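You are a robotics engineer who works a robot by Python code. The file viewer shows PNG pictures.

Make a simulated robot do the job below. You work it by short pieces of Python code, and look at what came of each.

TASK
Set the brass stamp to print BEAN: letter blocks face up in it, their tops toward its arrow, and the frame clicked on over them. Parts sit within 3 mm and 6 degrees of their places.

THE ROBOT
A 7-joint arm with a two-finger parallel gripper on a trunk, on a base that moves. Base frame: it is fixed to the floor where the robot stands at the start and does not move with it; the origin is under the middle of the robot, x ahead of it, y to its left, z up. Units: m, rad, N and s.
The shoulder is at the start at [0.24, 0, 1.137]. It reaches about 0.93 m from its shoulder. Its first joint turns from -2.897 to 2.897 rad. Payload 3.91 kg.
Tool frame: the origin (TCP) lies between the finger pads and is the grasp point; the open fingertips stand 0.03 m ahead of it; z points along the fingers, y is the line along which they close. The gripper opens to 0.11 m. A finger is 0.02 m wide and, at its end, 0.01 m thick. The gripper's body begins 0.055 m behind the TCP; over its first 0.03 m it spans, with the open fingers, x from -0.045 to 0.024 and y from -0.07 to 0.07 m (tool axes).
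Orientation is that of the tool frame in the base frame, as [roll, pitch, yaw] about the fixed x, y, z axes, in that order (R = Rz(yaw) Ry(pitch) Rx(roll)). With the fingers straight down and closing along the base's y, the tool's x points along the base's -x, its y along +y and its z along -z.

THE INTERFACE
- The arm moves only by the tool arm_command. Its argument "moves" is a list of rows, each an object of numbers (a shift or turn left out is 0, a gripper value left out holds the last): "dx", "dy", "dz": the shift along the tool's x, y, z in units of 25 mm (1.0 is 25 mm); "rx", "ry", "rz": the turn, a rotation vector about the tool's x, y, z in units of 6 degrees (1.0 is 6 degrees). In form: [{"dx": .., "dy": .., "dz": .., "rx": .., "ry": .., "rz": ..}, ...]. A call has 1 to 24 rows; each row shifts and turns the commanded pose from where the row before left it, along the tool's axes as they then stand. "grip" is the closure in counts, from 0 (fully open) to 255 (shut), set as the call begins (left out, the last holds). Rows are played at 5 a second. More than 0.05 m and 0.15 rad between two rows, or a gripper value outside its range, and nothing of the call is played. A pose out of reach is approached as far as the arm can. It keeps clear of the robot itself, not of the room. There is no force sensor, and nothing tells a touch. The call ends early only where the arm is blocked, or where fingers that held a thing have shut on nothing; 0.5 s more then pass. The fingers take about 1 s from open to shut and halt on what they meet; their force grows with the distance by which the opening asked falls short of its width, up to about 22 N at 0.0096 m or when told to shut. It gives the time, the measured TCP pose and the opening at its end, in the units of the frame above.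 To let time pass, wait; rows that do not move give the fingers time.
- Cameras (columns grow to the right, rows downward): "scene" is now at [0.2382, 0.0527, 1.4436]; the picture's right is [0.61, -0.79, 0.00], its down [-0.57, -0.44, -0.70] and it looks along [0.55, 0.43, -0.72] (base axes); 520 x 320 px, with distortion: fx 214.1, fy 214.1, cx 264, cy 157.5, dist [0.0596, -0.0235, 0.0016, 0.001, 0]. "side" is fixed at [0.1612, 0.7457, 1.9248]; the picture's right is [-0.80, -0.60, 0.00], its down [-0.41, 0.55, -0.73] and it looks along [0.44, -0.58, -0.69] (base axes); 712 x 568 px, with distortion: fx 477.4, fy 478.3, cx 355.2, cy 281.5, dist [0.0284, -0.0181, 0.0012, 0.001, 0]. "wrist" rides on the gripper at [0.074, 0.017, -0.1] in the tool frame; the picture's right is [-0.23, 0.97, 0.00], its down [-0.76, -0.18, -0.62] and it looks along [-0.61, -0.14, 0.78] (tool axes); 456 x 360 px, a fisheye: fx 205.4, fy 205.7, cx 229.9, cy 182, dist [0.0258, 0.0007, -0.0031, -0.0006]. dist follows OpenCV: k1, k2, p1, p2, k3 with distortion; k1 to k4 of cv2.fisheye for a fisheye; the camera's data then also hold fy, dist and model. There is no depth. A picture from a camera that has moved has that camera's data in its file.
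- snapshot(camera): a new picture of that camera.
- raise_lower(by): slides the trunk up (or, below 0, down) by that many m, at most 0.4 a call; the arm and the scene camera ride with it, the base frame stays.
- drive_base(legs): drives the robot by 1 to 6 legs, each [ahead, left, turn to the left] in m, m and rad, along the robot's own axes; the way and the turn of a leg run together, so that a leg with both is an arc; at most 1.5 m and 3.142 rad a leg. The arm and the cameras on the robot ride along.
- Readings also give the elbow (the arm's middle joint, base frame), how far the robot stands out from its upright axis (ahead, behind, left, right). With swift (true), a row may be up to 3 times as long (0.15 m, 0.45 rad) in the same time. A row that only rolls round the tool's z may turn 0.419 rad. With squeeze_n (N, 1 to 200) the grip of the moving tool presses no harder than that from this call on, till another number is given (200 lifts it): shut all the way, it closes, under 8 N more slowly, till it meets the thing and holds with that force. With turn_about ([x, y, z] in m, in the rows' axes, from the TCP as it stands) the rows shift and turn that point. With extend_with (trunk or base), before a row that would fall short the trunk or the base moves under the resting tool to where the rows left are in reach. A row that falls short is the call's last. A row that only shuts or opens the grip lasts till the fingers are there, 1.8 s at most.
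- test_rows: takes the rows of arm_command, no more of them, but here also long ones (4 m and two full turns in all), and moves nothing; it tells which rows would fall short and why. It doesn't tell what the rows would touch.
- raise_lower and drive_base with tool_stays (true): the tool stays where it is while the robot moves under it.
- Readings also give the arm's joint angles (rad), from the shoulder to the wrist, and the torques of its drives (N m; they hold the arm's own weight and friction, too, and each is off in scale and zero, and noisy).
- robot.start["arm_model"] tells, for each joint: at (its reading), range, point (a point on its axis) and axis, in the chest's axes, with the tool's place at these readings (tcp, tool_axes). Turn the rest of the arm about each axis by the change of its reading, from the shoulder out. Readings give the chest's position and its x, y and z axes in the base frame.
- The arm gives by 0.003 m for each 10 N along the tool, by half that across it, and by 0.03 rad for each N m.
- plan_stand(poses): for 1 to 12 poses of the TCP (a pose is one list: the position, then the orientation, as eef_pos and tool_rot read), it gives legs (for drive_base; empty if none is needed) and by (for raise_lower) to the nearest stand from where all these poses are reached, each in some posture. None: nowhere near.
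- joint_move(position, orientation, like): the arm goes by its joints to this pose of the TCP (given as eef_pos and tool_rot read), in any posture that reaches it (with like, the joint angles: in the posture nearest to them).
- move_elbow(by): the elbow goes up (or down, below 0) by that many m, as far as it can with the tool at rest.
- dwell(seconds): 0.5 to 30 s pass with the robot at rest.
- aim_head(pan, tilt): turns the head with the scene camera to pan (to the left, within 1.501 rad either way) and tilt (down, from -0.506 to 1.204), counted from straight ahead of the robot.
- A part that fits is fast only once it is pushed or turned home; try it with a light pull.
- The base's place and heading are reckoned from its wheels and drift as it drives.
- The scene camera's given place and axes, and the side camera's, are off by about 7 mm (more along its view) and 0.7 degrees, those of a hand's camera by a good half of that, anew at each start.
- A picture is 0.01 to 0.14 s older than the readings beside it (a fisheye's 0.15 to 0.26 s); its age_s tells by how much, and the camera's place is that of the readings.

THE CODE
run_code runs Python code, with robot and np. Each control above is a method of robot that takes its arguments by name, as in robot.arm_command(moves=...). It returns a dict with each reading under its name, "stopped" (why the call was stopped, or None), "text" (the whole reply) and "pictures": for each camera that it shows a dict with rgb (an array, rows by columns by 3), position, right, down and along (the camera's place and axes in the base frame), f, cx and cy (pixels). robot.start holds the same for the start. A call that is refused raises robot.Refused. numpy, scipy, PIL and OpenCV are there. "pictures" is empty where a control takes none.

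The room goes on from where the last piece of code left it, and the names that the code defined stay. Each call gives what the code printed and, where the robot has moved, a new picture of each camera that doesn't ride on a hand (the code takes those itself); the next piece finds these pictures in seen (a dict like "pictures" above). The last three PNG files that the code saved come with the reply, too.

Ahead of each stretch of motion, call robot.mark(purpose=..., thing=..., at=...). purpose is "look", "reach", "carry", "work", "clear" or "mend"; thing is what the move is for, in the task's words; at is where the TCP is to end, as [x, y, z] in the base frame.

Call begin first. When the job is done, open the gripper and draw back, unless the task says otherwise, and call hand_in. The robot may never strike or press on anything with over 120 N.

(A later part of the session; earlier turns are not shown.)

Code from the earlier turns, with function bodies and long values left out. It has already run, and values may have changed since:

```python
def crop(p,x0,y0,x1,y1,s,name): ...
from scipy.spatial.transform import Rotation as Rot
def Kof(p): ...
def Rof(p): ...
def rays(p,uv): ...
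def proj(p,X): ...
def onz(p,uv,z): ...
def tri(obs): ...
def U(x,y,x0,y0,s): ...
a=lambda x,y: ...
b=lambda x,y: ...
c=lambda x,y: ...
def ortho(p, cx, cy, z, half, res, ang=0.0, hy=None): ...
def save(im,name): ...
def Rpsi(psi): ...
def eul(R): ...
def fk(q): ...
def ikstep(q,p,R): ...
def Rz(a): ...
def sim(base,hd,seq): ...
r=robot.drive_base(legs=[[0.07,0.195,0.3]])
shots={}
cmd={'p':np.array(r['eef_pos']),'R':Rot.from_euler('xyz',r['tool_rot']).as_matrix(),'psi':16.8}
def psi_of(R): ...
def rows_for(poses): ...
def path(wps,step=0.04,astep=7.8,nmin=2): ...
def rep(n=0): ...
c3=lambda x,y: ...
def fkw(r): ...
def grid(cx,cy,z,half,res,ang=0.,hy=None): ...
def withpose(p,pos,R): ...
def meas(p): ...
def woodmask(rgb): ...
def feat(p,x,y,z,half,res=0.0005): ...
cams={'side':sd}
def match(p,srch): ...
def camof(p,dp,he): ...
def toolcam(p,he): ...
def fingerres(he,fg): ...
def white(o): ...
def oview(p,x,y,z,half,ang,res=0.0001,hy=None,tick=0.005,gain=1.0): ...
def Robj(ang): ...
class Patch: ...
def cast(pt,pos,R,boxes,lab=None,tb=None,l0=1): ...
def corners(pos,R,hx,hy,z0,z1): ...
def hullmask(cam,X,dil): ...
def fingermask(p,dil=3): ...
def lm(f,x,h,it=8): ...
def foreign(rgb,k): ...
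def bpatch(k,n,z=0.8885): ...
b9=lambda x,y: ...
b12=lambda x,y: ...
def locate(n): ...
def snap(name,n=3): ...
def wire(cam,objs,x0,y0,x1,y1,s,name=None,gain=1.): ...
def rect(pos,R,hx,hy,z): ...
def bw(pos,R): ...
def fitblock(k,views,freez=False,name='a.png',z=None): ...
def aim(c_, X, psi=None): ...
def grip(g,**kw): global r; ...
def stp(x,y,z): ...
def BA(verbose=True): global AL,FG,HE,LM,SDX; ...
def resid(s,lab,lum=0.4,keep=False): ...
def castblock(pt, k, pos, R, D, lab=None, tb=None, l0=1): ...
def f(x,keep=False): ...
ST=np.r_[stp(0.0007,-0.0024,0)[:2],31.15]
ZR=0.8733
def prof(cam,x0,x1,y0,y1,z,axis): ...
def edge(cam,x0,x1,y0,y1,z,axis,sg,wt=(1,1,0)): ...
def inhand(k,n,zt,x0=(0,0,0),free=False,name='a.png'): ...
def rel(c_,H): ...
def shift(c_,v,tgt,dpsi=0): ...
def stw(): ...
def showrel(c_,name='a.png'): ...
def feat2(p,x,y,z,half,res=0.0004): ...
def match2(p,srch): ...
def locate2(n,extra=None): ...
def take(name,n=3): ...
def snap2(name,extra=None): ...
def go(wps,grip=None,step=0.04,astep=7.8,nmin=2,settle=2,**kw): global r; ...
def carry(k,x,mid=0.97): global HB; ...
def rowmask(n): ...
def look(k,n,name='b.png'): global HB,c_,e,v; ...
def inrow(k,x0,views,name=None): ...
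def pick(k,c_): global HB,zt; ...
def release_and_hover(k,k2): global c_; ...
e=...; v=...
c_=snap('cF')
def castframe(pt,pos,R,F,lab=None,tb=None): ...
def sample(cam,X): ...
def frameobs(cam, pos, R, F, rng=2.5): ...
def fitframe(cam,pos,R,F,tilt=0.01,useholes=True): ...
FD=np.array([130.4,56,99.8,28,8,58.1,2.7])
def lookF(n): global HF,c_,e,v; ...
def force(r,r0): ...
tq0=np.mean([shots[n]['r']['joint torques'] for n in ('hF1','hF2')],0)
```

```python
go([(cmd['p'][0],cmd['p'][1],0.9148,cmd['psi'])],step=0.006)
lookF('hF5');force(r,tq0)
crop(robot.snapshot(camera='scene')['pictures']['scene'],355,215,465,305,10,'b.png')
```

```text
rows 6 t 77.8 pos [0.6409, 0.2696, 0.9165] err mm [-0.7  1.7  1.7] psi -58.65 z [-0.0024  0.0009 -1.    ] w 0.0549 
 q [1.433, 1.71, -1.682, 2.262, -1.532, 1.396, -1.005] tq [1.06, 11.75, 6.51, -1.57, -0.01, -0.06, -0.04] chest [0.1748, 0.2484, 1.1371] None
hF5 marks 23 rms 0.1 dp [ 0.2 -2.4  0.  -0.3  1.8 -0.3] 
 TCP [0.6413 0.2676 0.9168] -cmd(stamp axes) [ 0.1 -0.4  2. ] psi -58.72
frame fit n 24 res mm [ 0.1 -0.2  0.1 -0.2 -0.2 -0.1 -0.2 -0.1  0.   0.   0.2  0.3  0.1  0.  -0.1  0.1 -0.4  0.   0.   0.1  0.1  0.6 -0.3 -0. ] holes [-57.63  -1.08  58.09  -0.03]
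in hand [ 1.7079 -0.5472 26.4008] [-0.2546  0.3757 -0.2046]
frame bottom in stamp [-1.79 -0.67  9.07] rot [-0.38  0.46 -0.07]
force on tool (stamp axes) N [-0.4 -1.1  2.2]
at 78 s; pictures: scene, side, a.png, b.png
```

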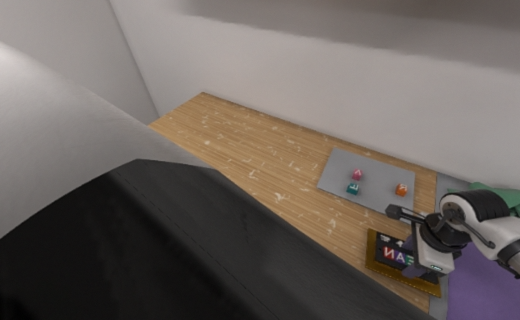

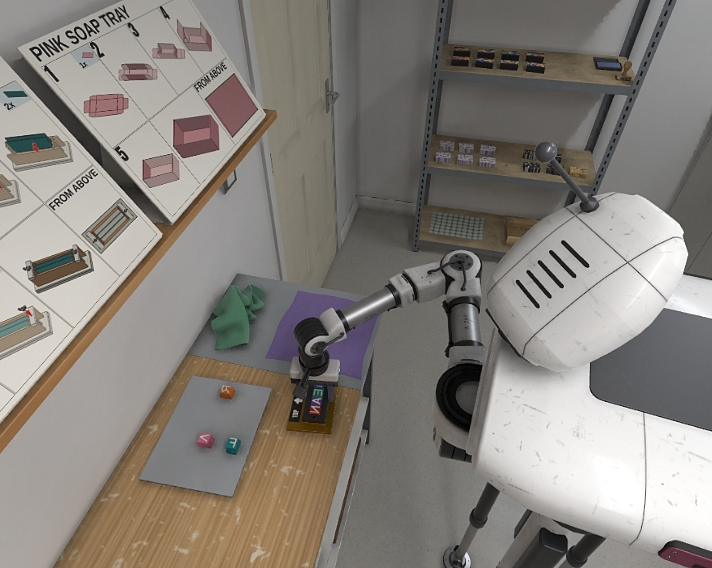

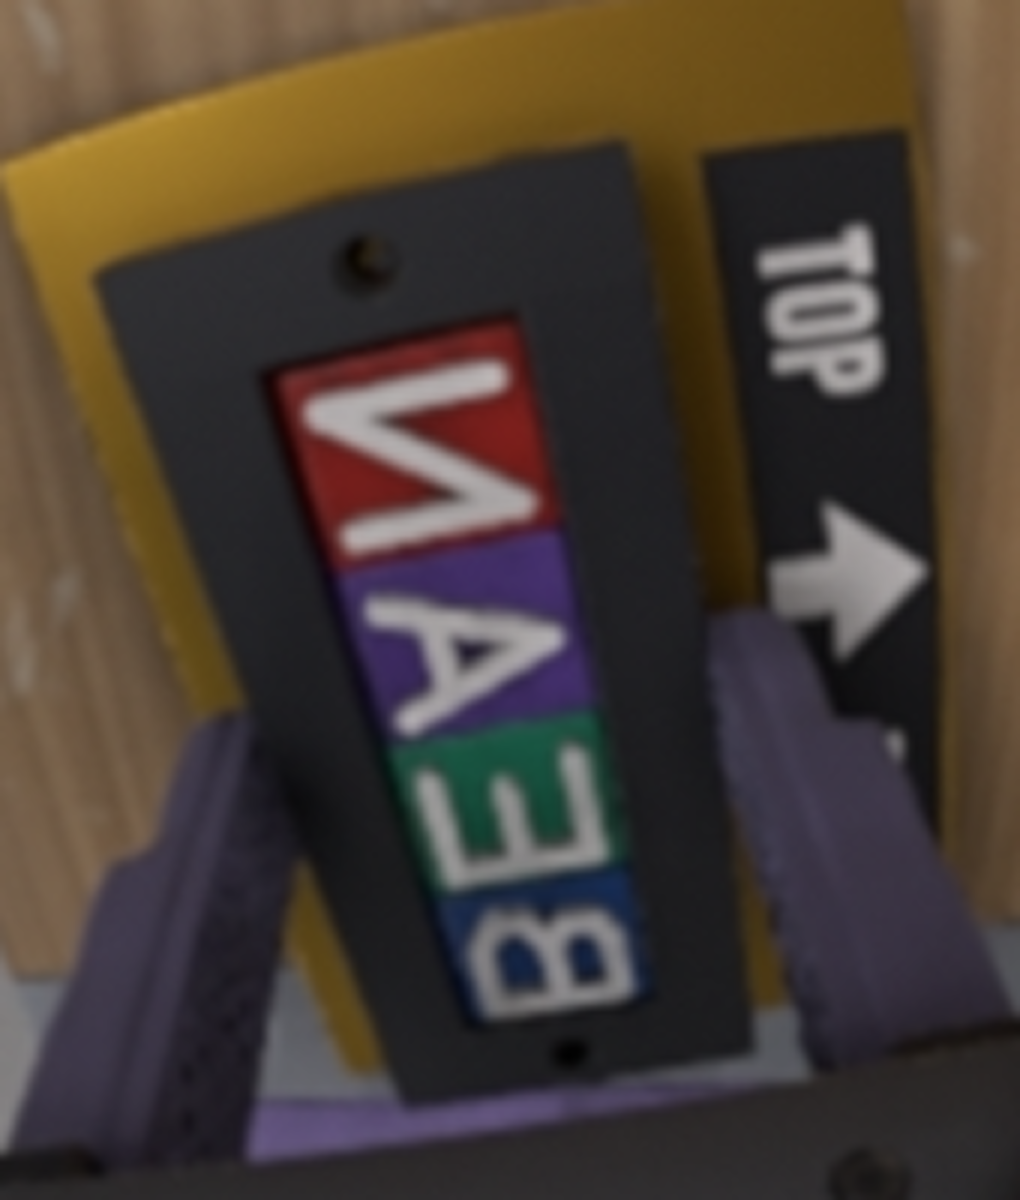

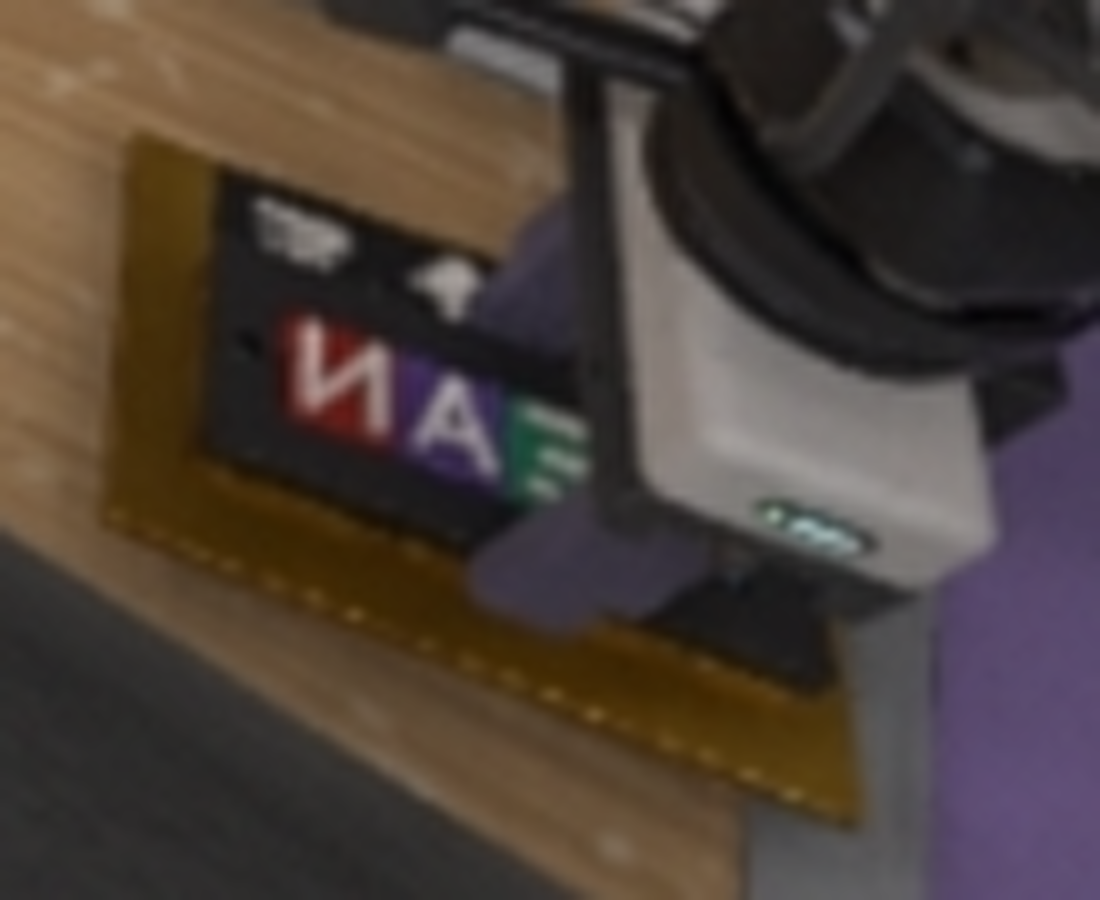

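```python
robot.mark(purpose='mend',thing='frame',at=[float(q) for q in stp(0.001,0,0.937)])
go([shift(c_,v,(-1.0,-0.2,15)),shift(c_,v,(-0.9,-0.15,29))],step=0.01)
lookF('hF6');force(r,tq0)
```

```text
rows 6 t 79.1 pos [0.6423, 0.269, 0.9355] err mm [-0.2  1.6  0.8] psi -58.76 z [-0.0024  0.0009 -1.    ] w 0.0549 
 q [1.442, 1.733, -1.637, 2.258, -1.485, 1.417, -1.016] tq [0.77, 11.77, 6.52, -1.68, -0.02, -0.06, 0.03] chest [0.1748, 0.2485, 1.137] None
hF6 marks 24 rms 0.09 dp [-0.1 -2.2 -0.1 -0.9  1.  -1.3] 
 TCP [0.6425 0.2669 0.9359] -cmd(stamp axes) [ 0.4 -0.3  1.2] psi -58.85
frame fit n 26 res mm [ 0.1  0.   0.  -0.1 -0.2 -0.2  0.  -0.1 -0.  -0.  -0.1 -0.   0.2  0.3  0.   0.1 -0.2 -0.4 -0.   0.1  0.2  0.1  0.1 -0.  -0.  -0. ] holes [-56.13  -2.28  58.1   -0.11]
in hand [ 1.6659 -0.6154 26.6295] [-0.3238  0.2305 -0.1485]
frame bottom in stamp [-0.55 -0.12 27.98] rot [-0.47  0.33 -0.15]
force on tool (stamp axes) N [-0.3 -1.7  2.3]
at 79 s; pictures: scene, side, a.png
```

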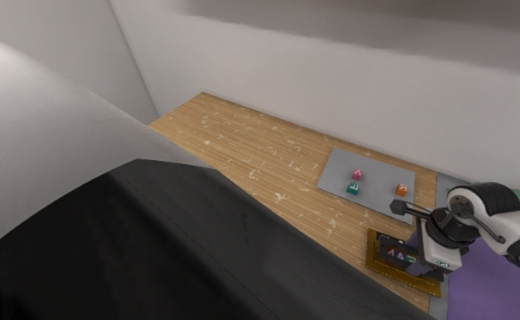

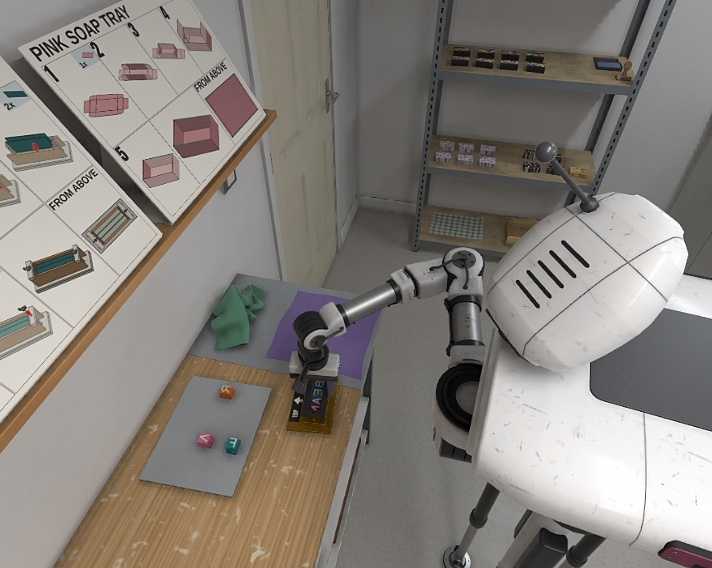

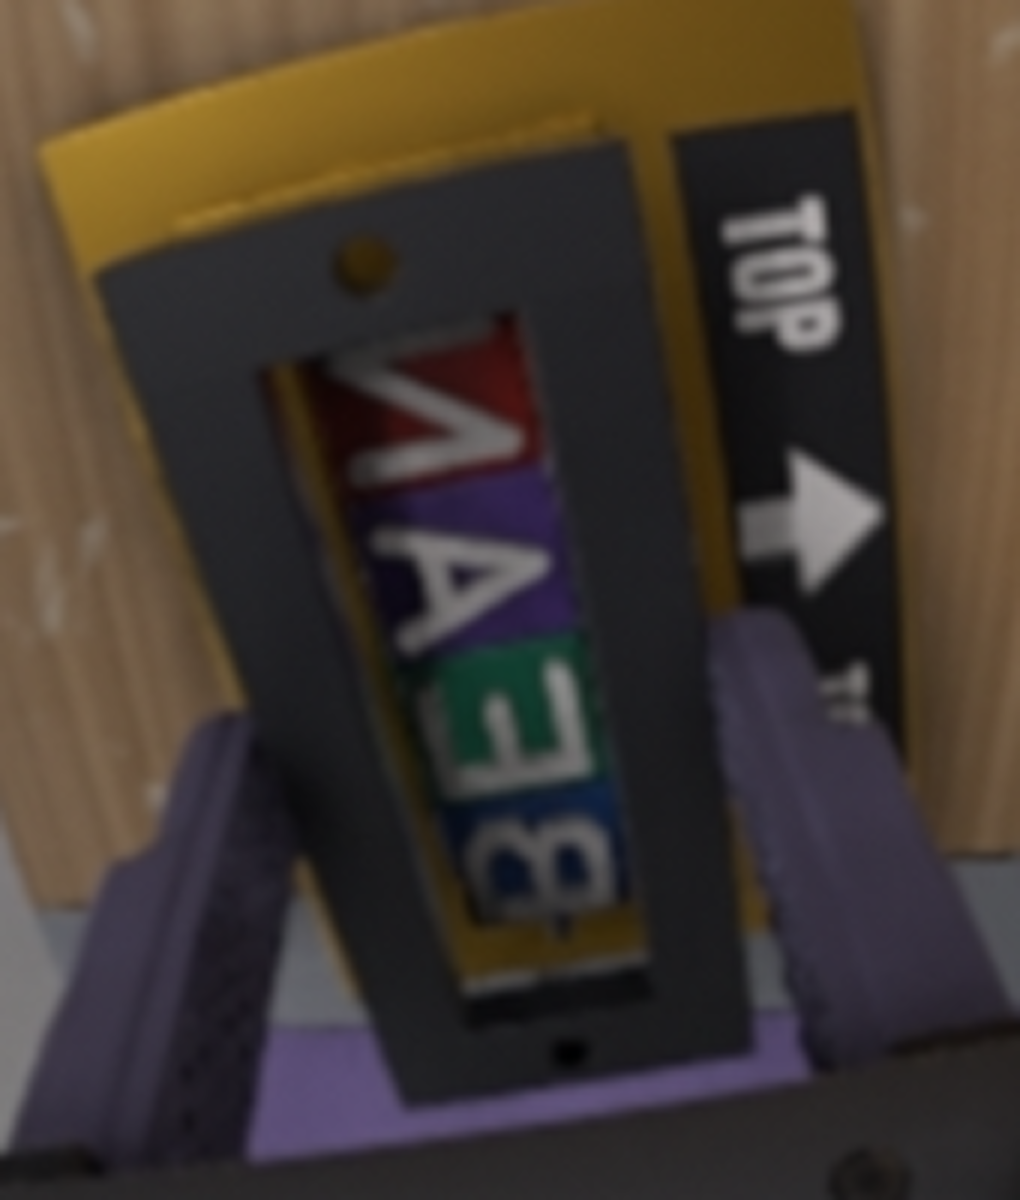

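```python
robot.mark(purpose='work',thing='frame',at=[float(q) for q in stp(0.001,0,0.910)])
go([shift(c_,v,(-0.8,-0.15,20)),shift(c_,v,(-0.45,-0.15,11)),shift(c_,v,(-0.4,-0.15,3.0))],step=0.006)
lookF('hF7');F_=force(r,tq0)
if v[2]<4.6:
    go([(*(cmd['p']+[0,0,-0.0155]),cmd['psi'])],step=0.006,settle=2)
    lookF('hF8');force(r,tq0)
```

```text
rows 8 t 80.8 pos [0.6422, 0.2697, 0.912] err mm [-0.3  2.5  2.3] psi -58.93 z [ 0.0062  0.0025 -1.    ] w 0.0549 
 q [1.435, 1.705, -1.696, 2.262, -1.552, 1.382, -1.005] tq [1.64, 12.32, 5.56, -1.9, 0.08, 0.65, 0.0] chest [0.1748, 0.2487, 1.137] None
hF7 marks 22 rms 0.1 dp [-0.7 -2.2 -0.2 -1.1  4.9  0.2] 
 TCP [0.6422 0.2669 0.9116] -cmd(stamp axes) [ 0.1 -0.4  1.8] psi -58.81
frame fit n 24 res mm [ 0.1 -0.  -0.  -0.4 -0.2 -0.1 -0.2 -0.1  0.   0.   0.2  0.3  0.1  0.  -0.1  0.   0.1  0.  -0.2  0.2 -0.1  0.2 -0.1  0. ] holes [-57.39  -0.77  58.68  -0.52]
in hand [ 1.6133 -0.5035 26.4449] [-0.3631  0.3808 -0.1781]
frame bottom in stamp [-0.62 -0.01  3.81] rot [-0.22  0.43 -0.14]
force on tool (stamp axes) N [-2.1  0.9  3. ]
rows 6 t 82.1 pos [0.6426, 0.2697, 0.9102] err mm [ 0.1  2.5 16. ] psi -58.7 z [ 0.0036  0.001  -1.    ] w 0.0554 
 q [1.428, 1.7, -1.707, 2.255, -1.555, 1.382, -1.005] tq [1.34, 7.35, -4.0, -0.35, 0.01, 0.2, 0.02] chest [0.1743, 0.2489, 1.1372] None
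hF8 marks 22 rms 0.13 dp [-1.2 -2.2 -0.5 -0.   1.7 -2.7] 
 TCP [0.6423 0.2672 0.9092] -cmd(stamp axes) [-0.1 -0.3 15. ] psi -58.81
frame fit n 24 res mm [ 0.1  0.1 -0.3 -0.2 -0.1  0.1 -0.1 -0.1  0.   0.   0.1  0.3 -0.  -0.  -0.1  0.1  0.   0.  -0.1  0.1 -0.   0.1 -0.1 -0. ] holes [-57.72  -0.42  59.08  -0.24]
in hand [ 1.7133 -0.3753 24.4386] [-0.5531  0.3481 -0.1555]
frame bottom in stamp [-0.89  0.27  3.5 ] rot [-0.38  0.31 -0.11]
force on tool (stamp axes) N [-0.   1.6 31.3]
at 82 s; pictures: scene, side, a.png
```

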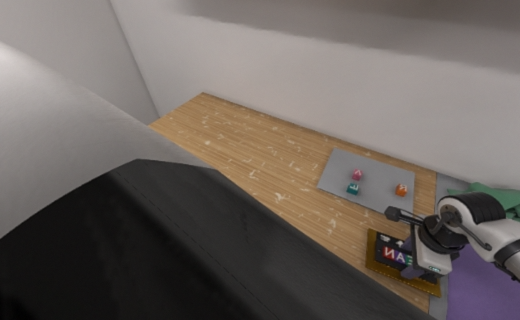

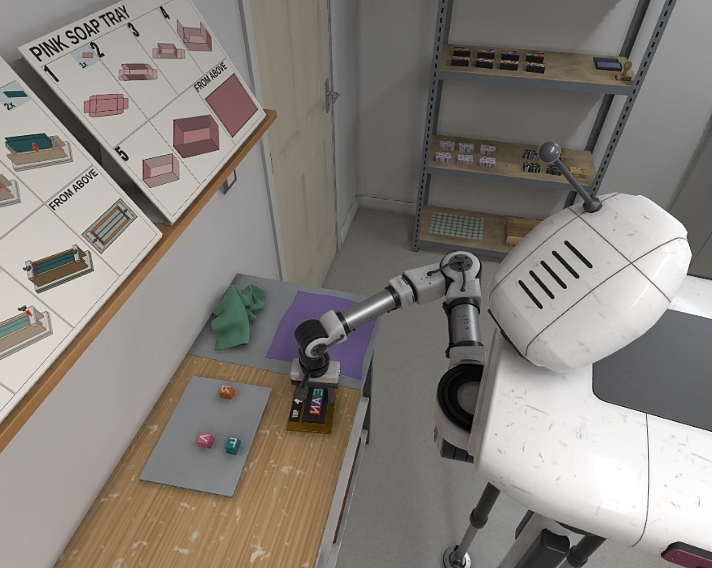

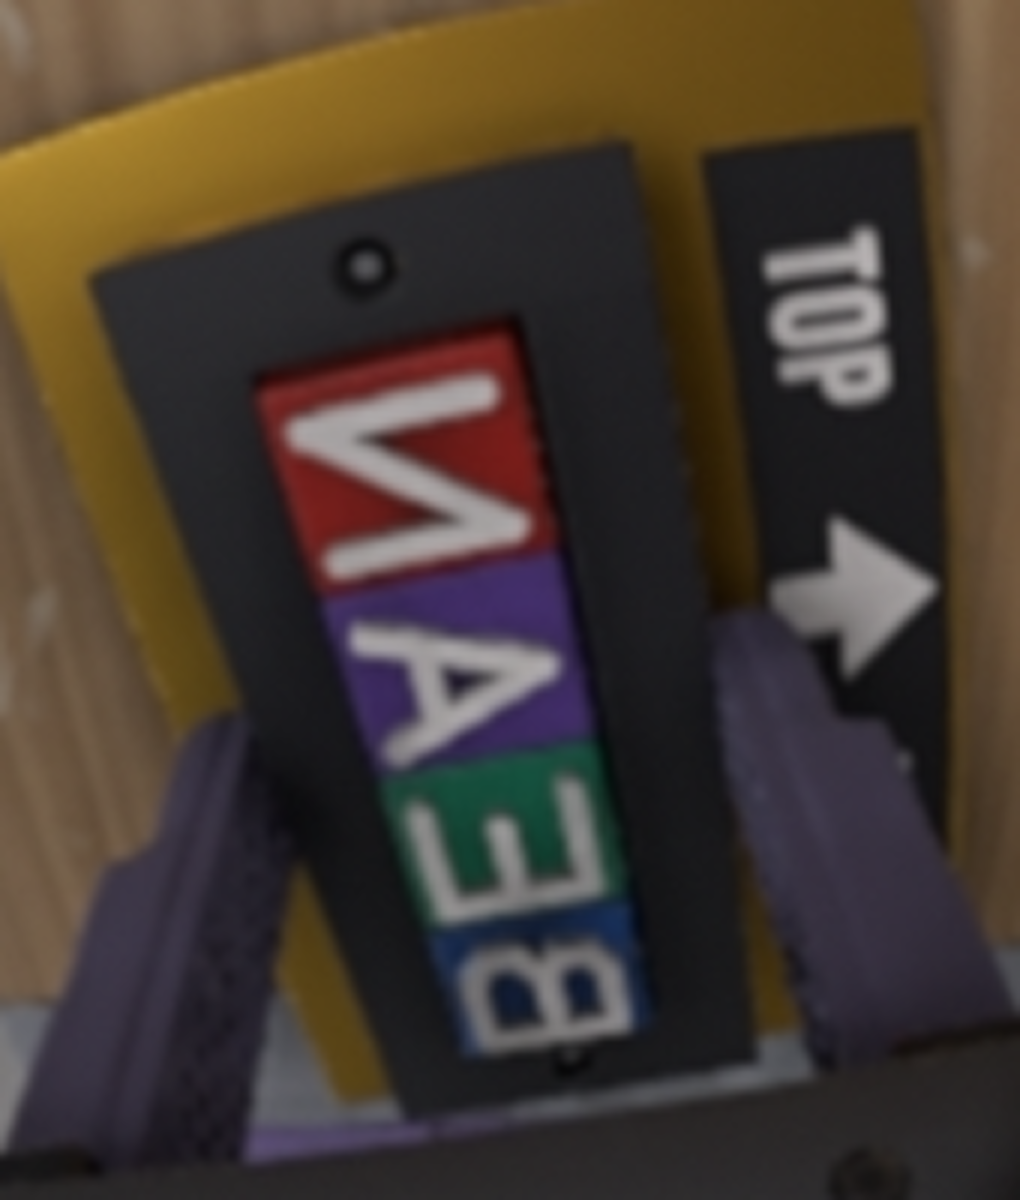

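```python
go([(cmd['p'][0],cmd['p'][1],0.9165,cmd['psi'])],step=0.006,grip=255,squeeze_n=4)
lookF('hF9');force(r,tq0)
crop(robot.snapshot(camera='scene')['pictures']['scene'],355,215,465,305,10,'b.png')
```

```text
rows 7 t 83.7 pos [0.6421, 0.2696, 0.9173] err mm [-0.4  2.4  0.8] psi -58.76 z [-0.0029 -0.0041 -1.    ] w 0.0557 
 q [1.428, 1.716, -1.688, 2.257, -1.532, 1.395, -1.005] tq [1.22, 13.76, 8.55, -1.45, 0.0, 0.0, -0.08] chest [0.176, 0.2491, 1.137] None
hF9 marks 22 rms 0.12 dp [-0.  -2.5 -1.1 -2.5  1.4 -1.5] 
 TCP [0.6426 0.267  0.9152] -cmd(stamp axes) [ 0.2 -0.  -1.3] psi -58.84
frame fit n 20 res mm [ 0.1 -0.5 -0.3 -0.  -0.5 -0.2  0.   0.2  0.6  1.5  1.3  1.5  0.1  0.1 -0.1 -0.1 -0.1 -1.4  0.   1.2] holes [-57.79  -0.49  53.96  -0.12]
in hand [ 2.0293 -0.569  28.4368] [-0.5267 -2.665  -0.3233]
frame bottom in stamp [-0.35 -0.03  5.48] rot [-0.94 -2.89 -0.3 ]
force on tool (stamp axes) N [-0.8  0.4 -6. ]
at 84 s; pictures: scene, side, a.png, b.png
```

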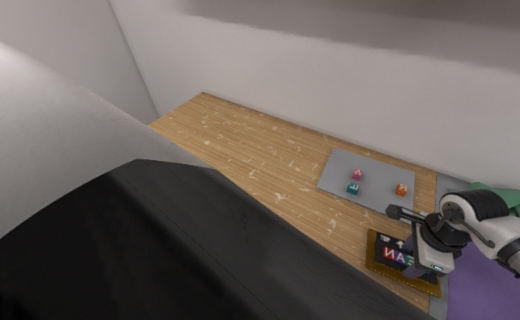

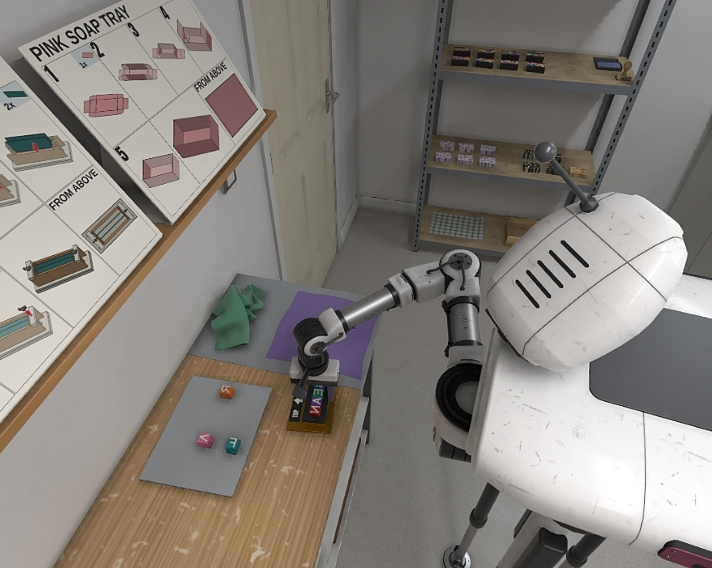

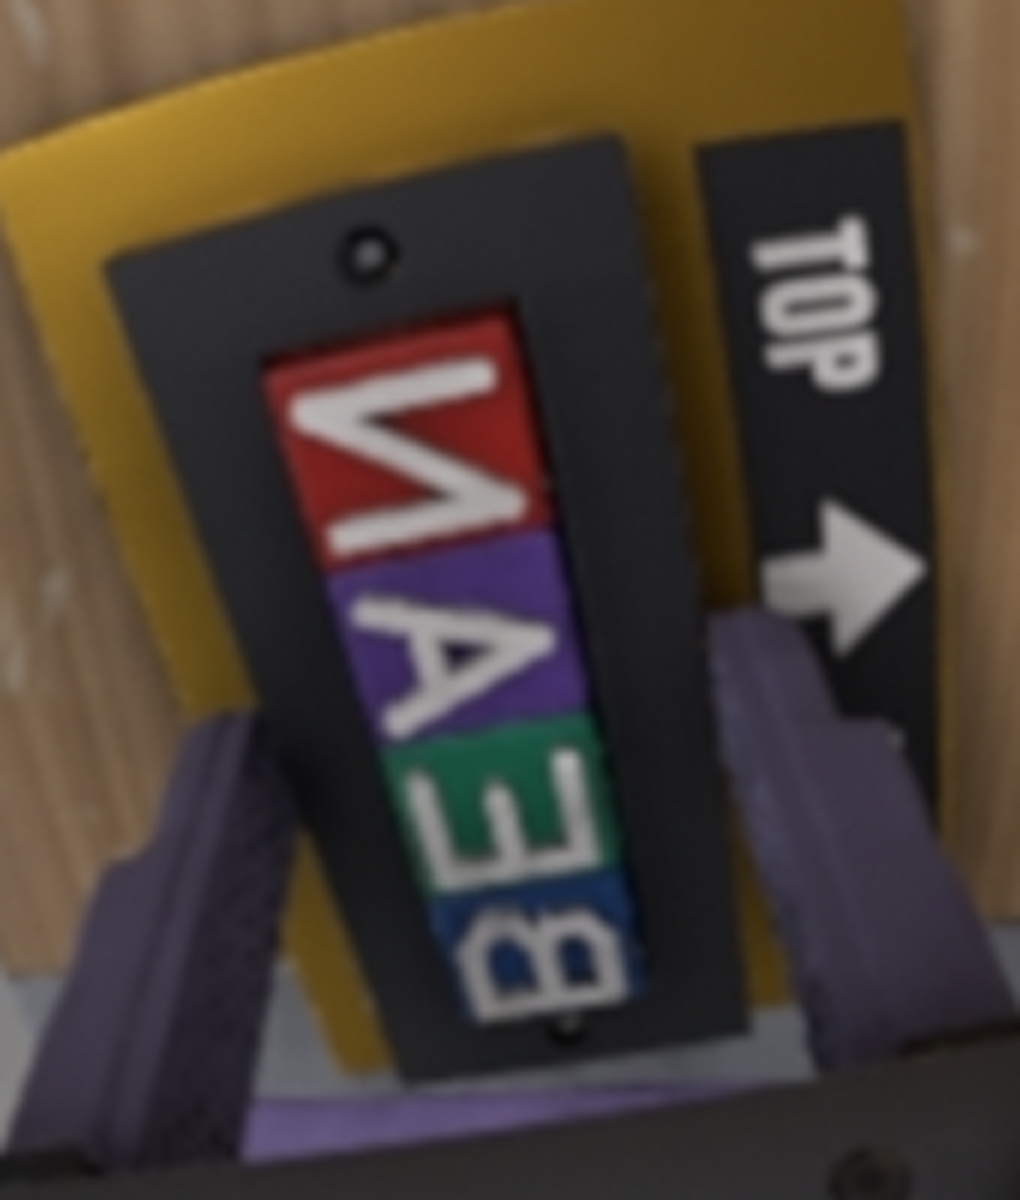

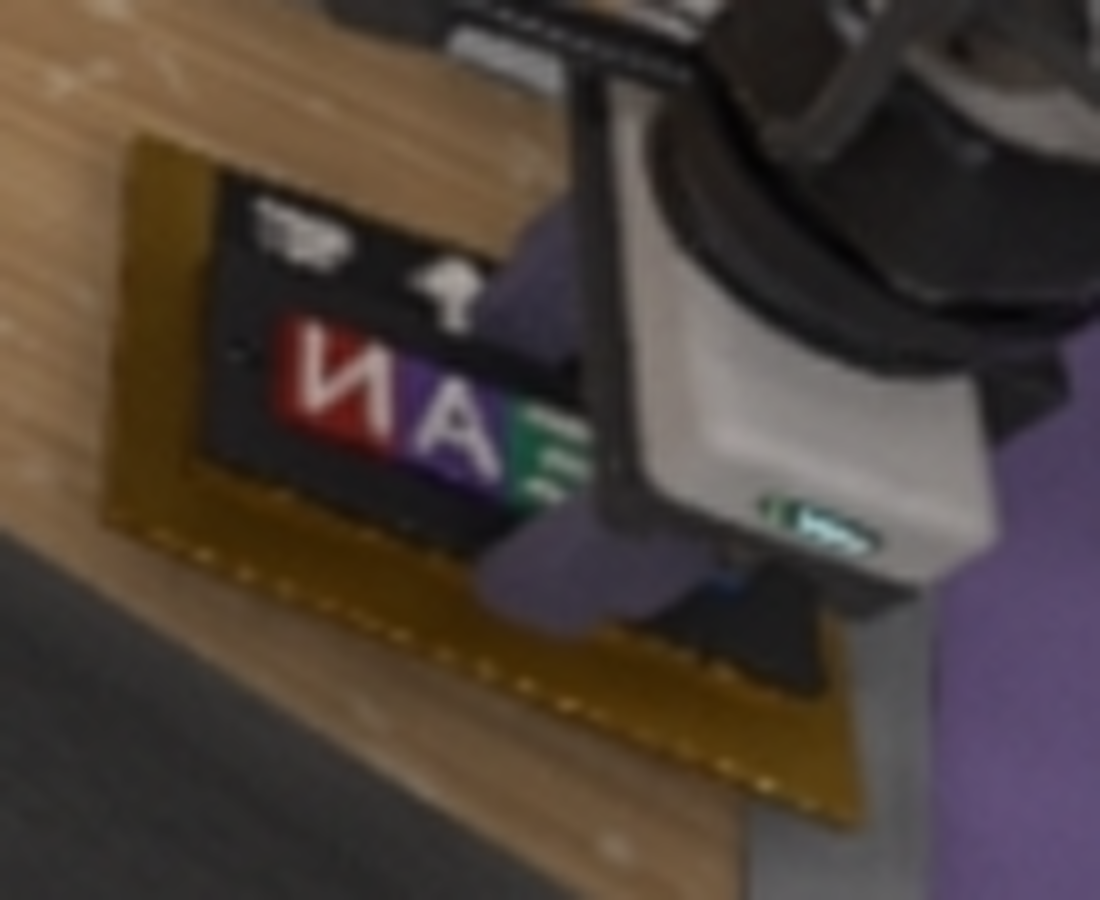

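```python
def seat(c_):
    ps,R=fitframe(c_,stp(-0.0007,0.0002,ZR+0.0114),Robj(ST[2]),FD,useholes=False);Rs=Robj(ST[2])
    u=Rs.T@(ps+R@[0,0,-.008]-np.r_[ST[:2],ZR])*1000;e=Rot.from_matrix(Rs.T@R).as_rotvec(degrees=True);print('frame',u.round(2),e.round(2));return u,e
u,e=seat(c_)
if u[2]<4.3 and abs(e[1])<1:
    p0=cmd['p'].copy();robot.mark(purpose='clear',thing='frame',at=[float(p0[0]),float(p0[1]),1.04])
    grip(75,squeeze_n=200)
    if r['width']>0.062:
        take('rel');c_=locate2('rel',hullmask(cams['hF9'],corners(stp(0,0,ZR),Robj(ST[2]),.066,.029,0,.022),4));seat(c_)
        go([(p0[0],p0[1],1.04,cmd['psi'])],step=0.035,grip=0)
        c_=snap('end');crop(c_,160,30,300,170,7,'a.png')
        crop(robot.snapshot(camera='side')['pictures']['side'],130,350,360,510,6,'b.png')
        save(np.vstack([oview(cams[n],ST[0],ST[1],0.8925,0.08,ST[2],0.000125,hy=0.035,gain=1.3,tick=0.012) for n in ('rel','end')]),'c.png')
        for k,x0 in zip('NAEB',(-38,-14,10,35)): inrow(k,x0,['rel','end'])
```

```text
frame fit n 22 res mm [ 0.  -0.2 -0.   0.2 -0.1 -0.   0.   0.   0.1  0.3 -0.  -0.2 -0.   0.2 -0.1 -0.   0.  -0.1  0.2  0.1 -0.1 -0. ] holes [-57.81  -0.23  59.16  -0.99]
frame [-0.87  0.14  3.49] [-0.05  0.34 -0.13]
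rows 1 t 84.5 pos [0.6414, 0.2696, 0.9181] err mm [-1.1  2.4  1.6] psi -58.59 z [-0.0015 -0.0044 -1.    ] w 0.0777 
 q [1.431, 1.717, -1.684, 2.258, -1.529, 1.395, -1.011] tq [0.85, 12.33, 6.51, -1.3, -0.01, -0.03, -0.06] chest [0.1758, 0.2491, 1.1371] None
rel marks 22 rms 0.17 dp [ 0.6 -2.3  0.  -0.6  0.6 -0.3] 
 TCP [0.6427 0.2671 0.9181] -cmd(stamp axes) [0.2 0.1 1.6] psi -58.64
frame fit n 24 res mm [ 0.1  0.6 -0.2 -0.3 -0.6  0.1 -0.2 -0.1  0.1  0.1 -0.   0.2  0.1 -0.3 -0.2  0.   0.   0.   0.  -0.   0.1  0.1 -0.2 -0.1] holes [-57.8   -0.67  59.31  -1.04]
frame [-0.82  0.12  3.38] [-0.12  0.22 -0.1 ]
rows 7 t 86.1 pos [0.6403, 0.2679, 1.043] err mm [-2.2  0.7  3. ] psi -58.59 z [-0.0015 -0.0044 -1.    ] w 0.1101 
 q [1.473, 1.85, -1.377, 2.21, -1.234, 1.557, -1.065] tq [0.6, 11.17, 6.35, -3.68, -0.07, -0.05, 0.0] chest [0.1754, 0.2484, 1.1361] None
end marks 16 rms 0.15 dp [ 0.8 -1.7  1.4 -1.1 -1.  -0.7] 
 TCP [0.6417 0.2663 1.0441] -cmd [-0.8 -0.9  4.1] psi -58.58 z [ 0.0003 -0.0048 -1.    ]
N [621.4697 299.8793  30.8949] 3.5223321913253303
   in stamp N [-37.89  -0.26] -0.3
A [633.299  279.2073  31.7404] 4.582077123010406
   in stamp A [-14.08  -0.83] 0.6
E [645.9798 259.2187  32.7392] 5.208812605918962
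   in stamp E [ 9.58 -0.31] 1.6
B [658.4971 238.572   32.8365] 4.387544998304875
   in stamp B [33.73 -0.28] 1.7
at 86 s; pictures: scene, side, a.png, b.png, c.png
```

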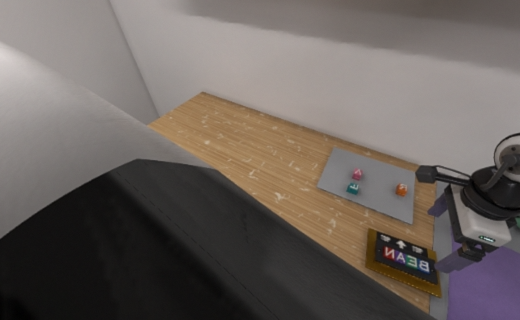

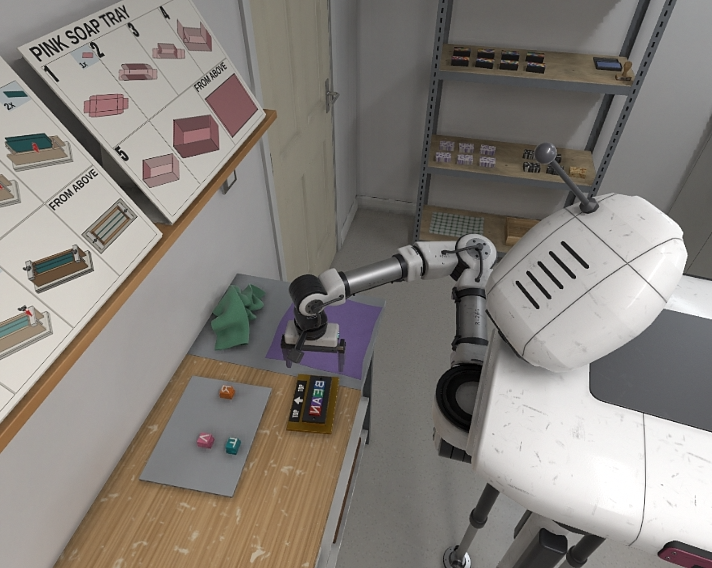

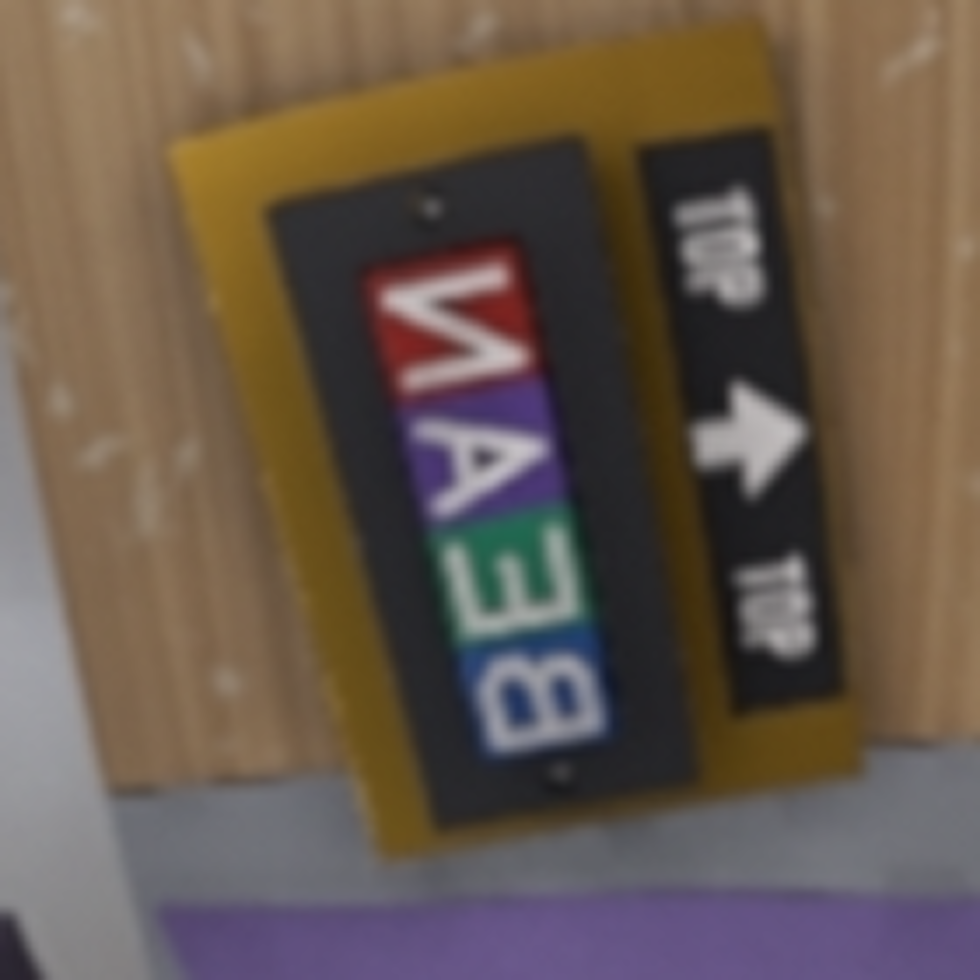

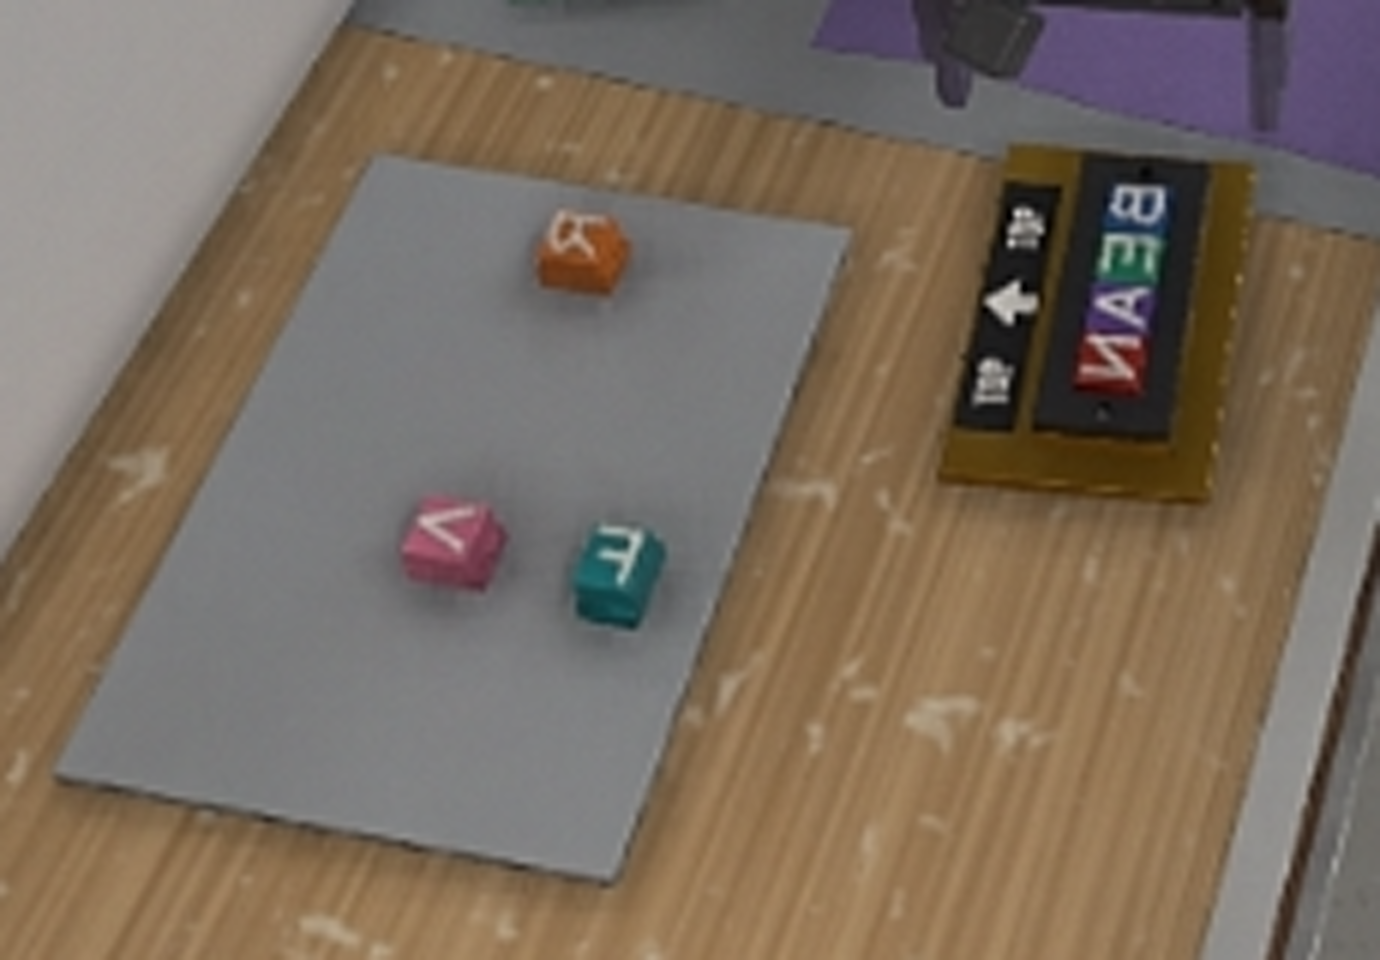

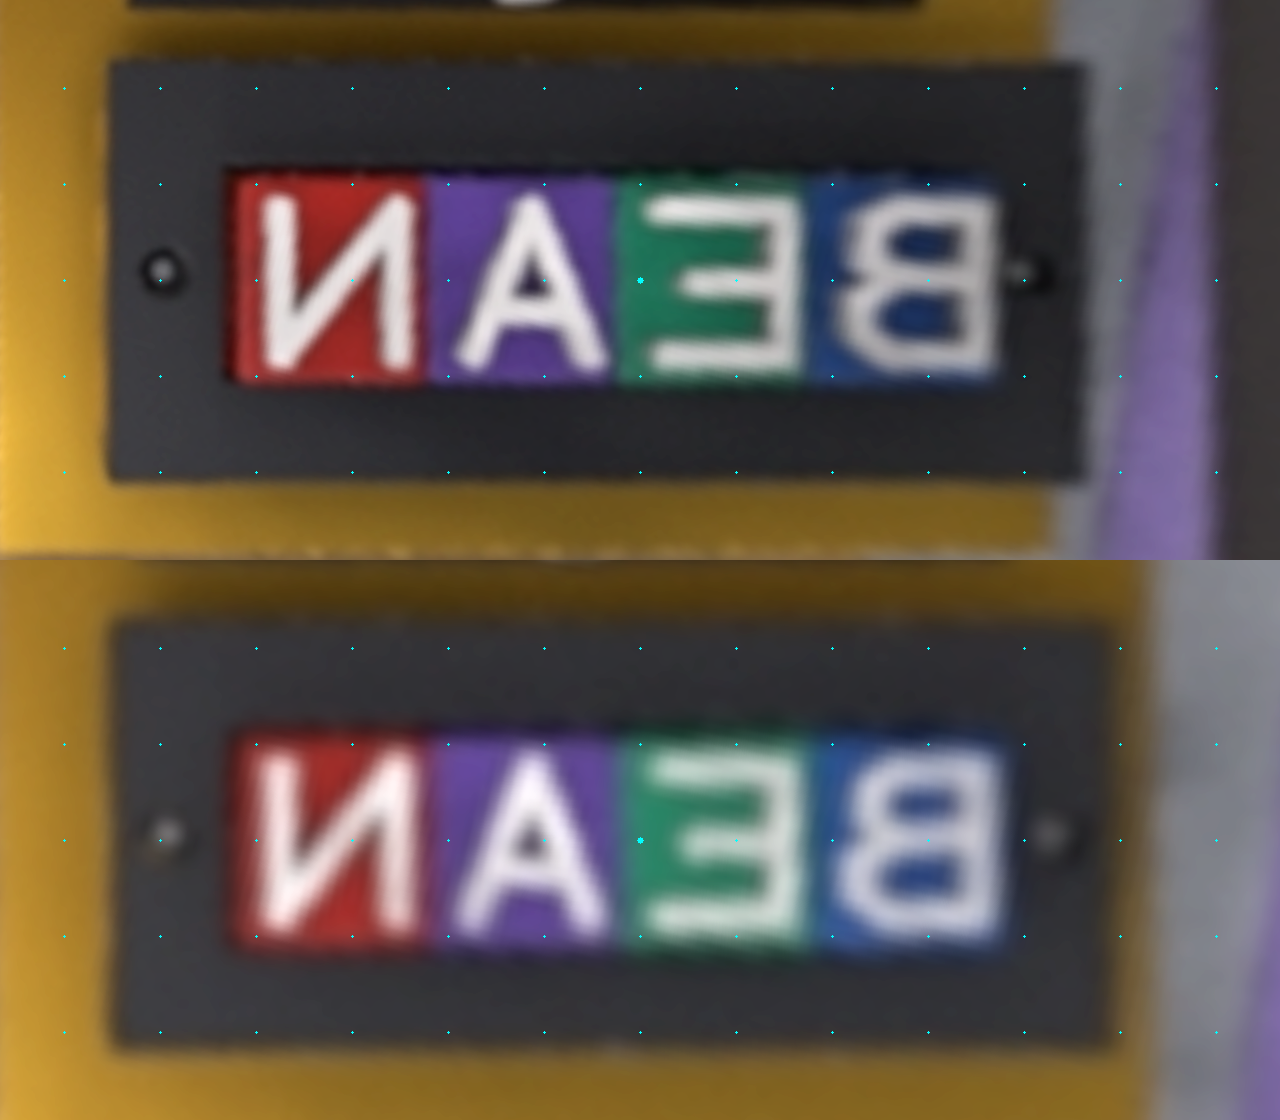

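Request:
hand_in()

```text
Handed in.
```

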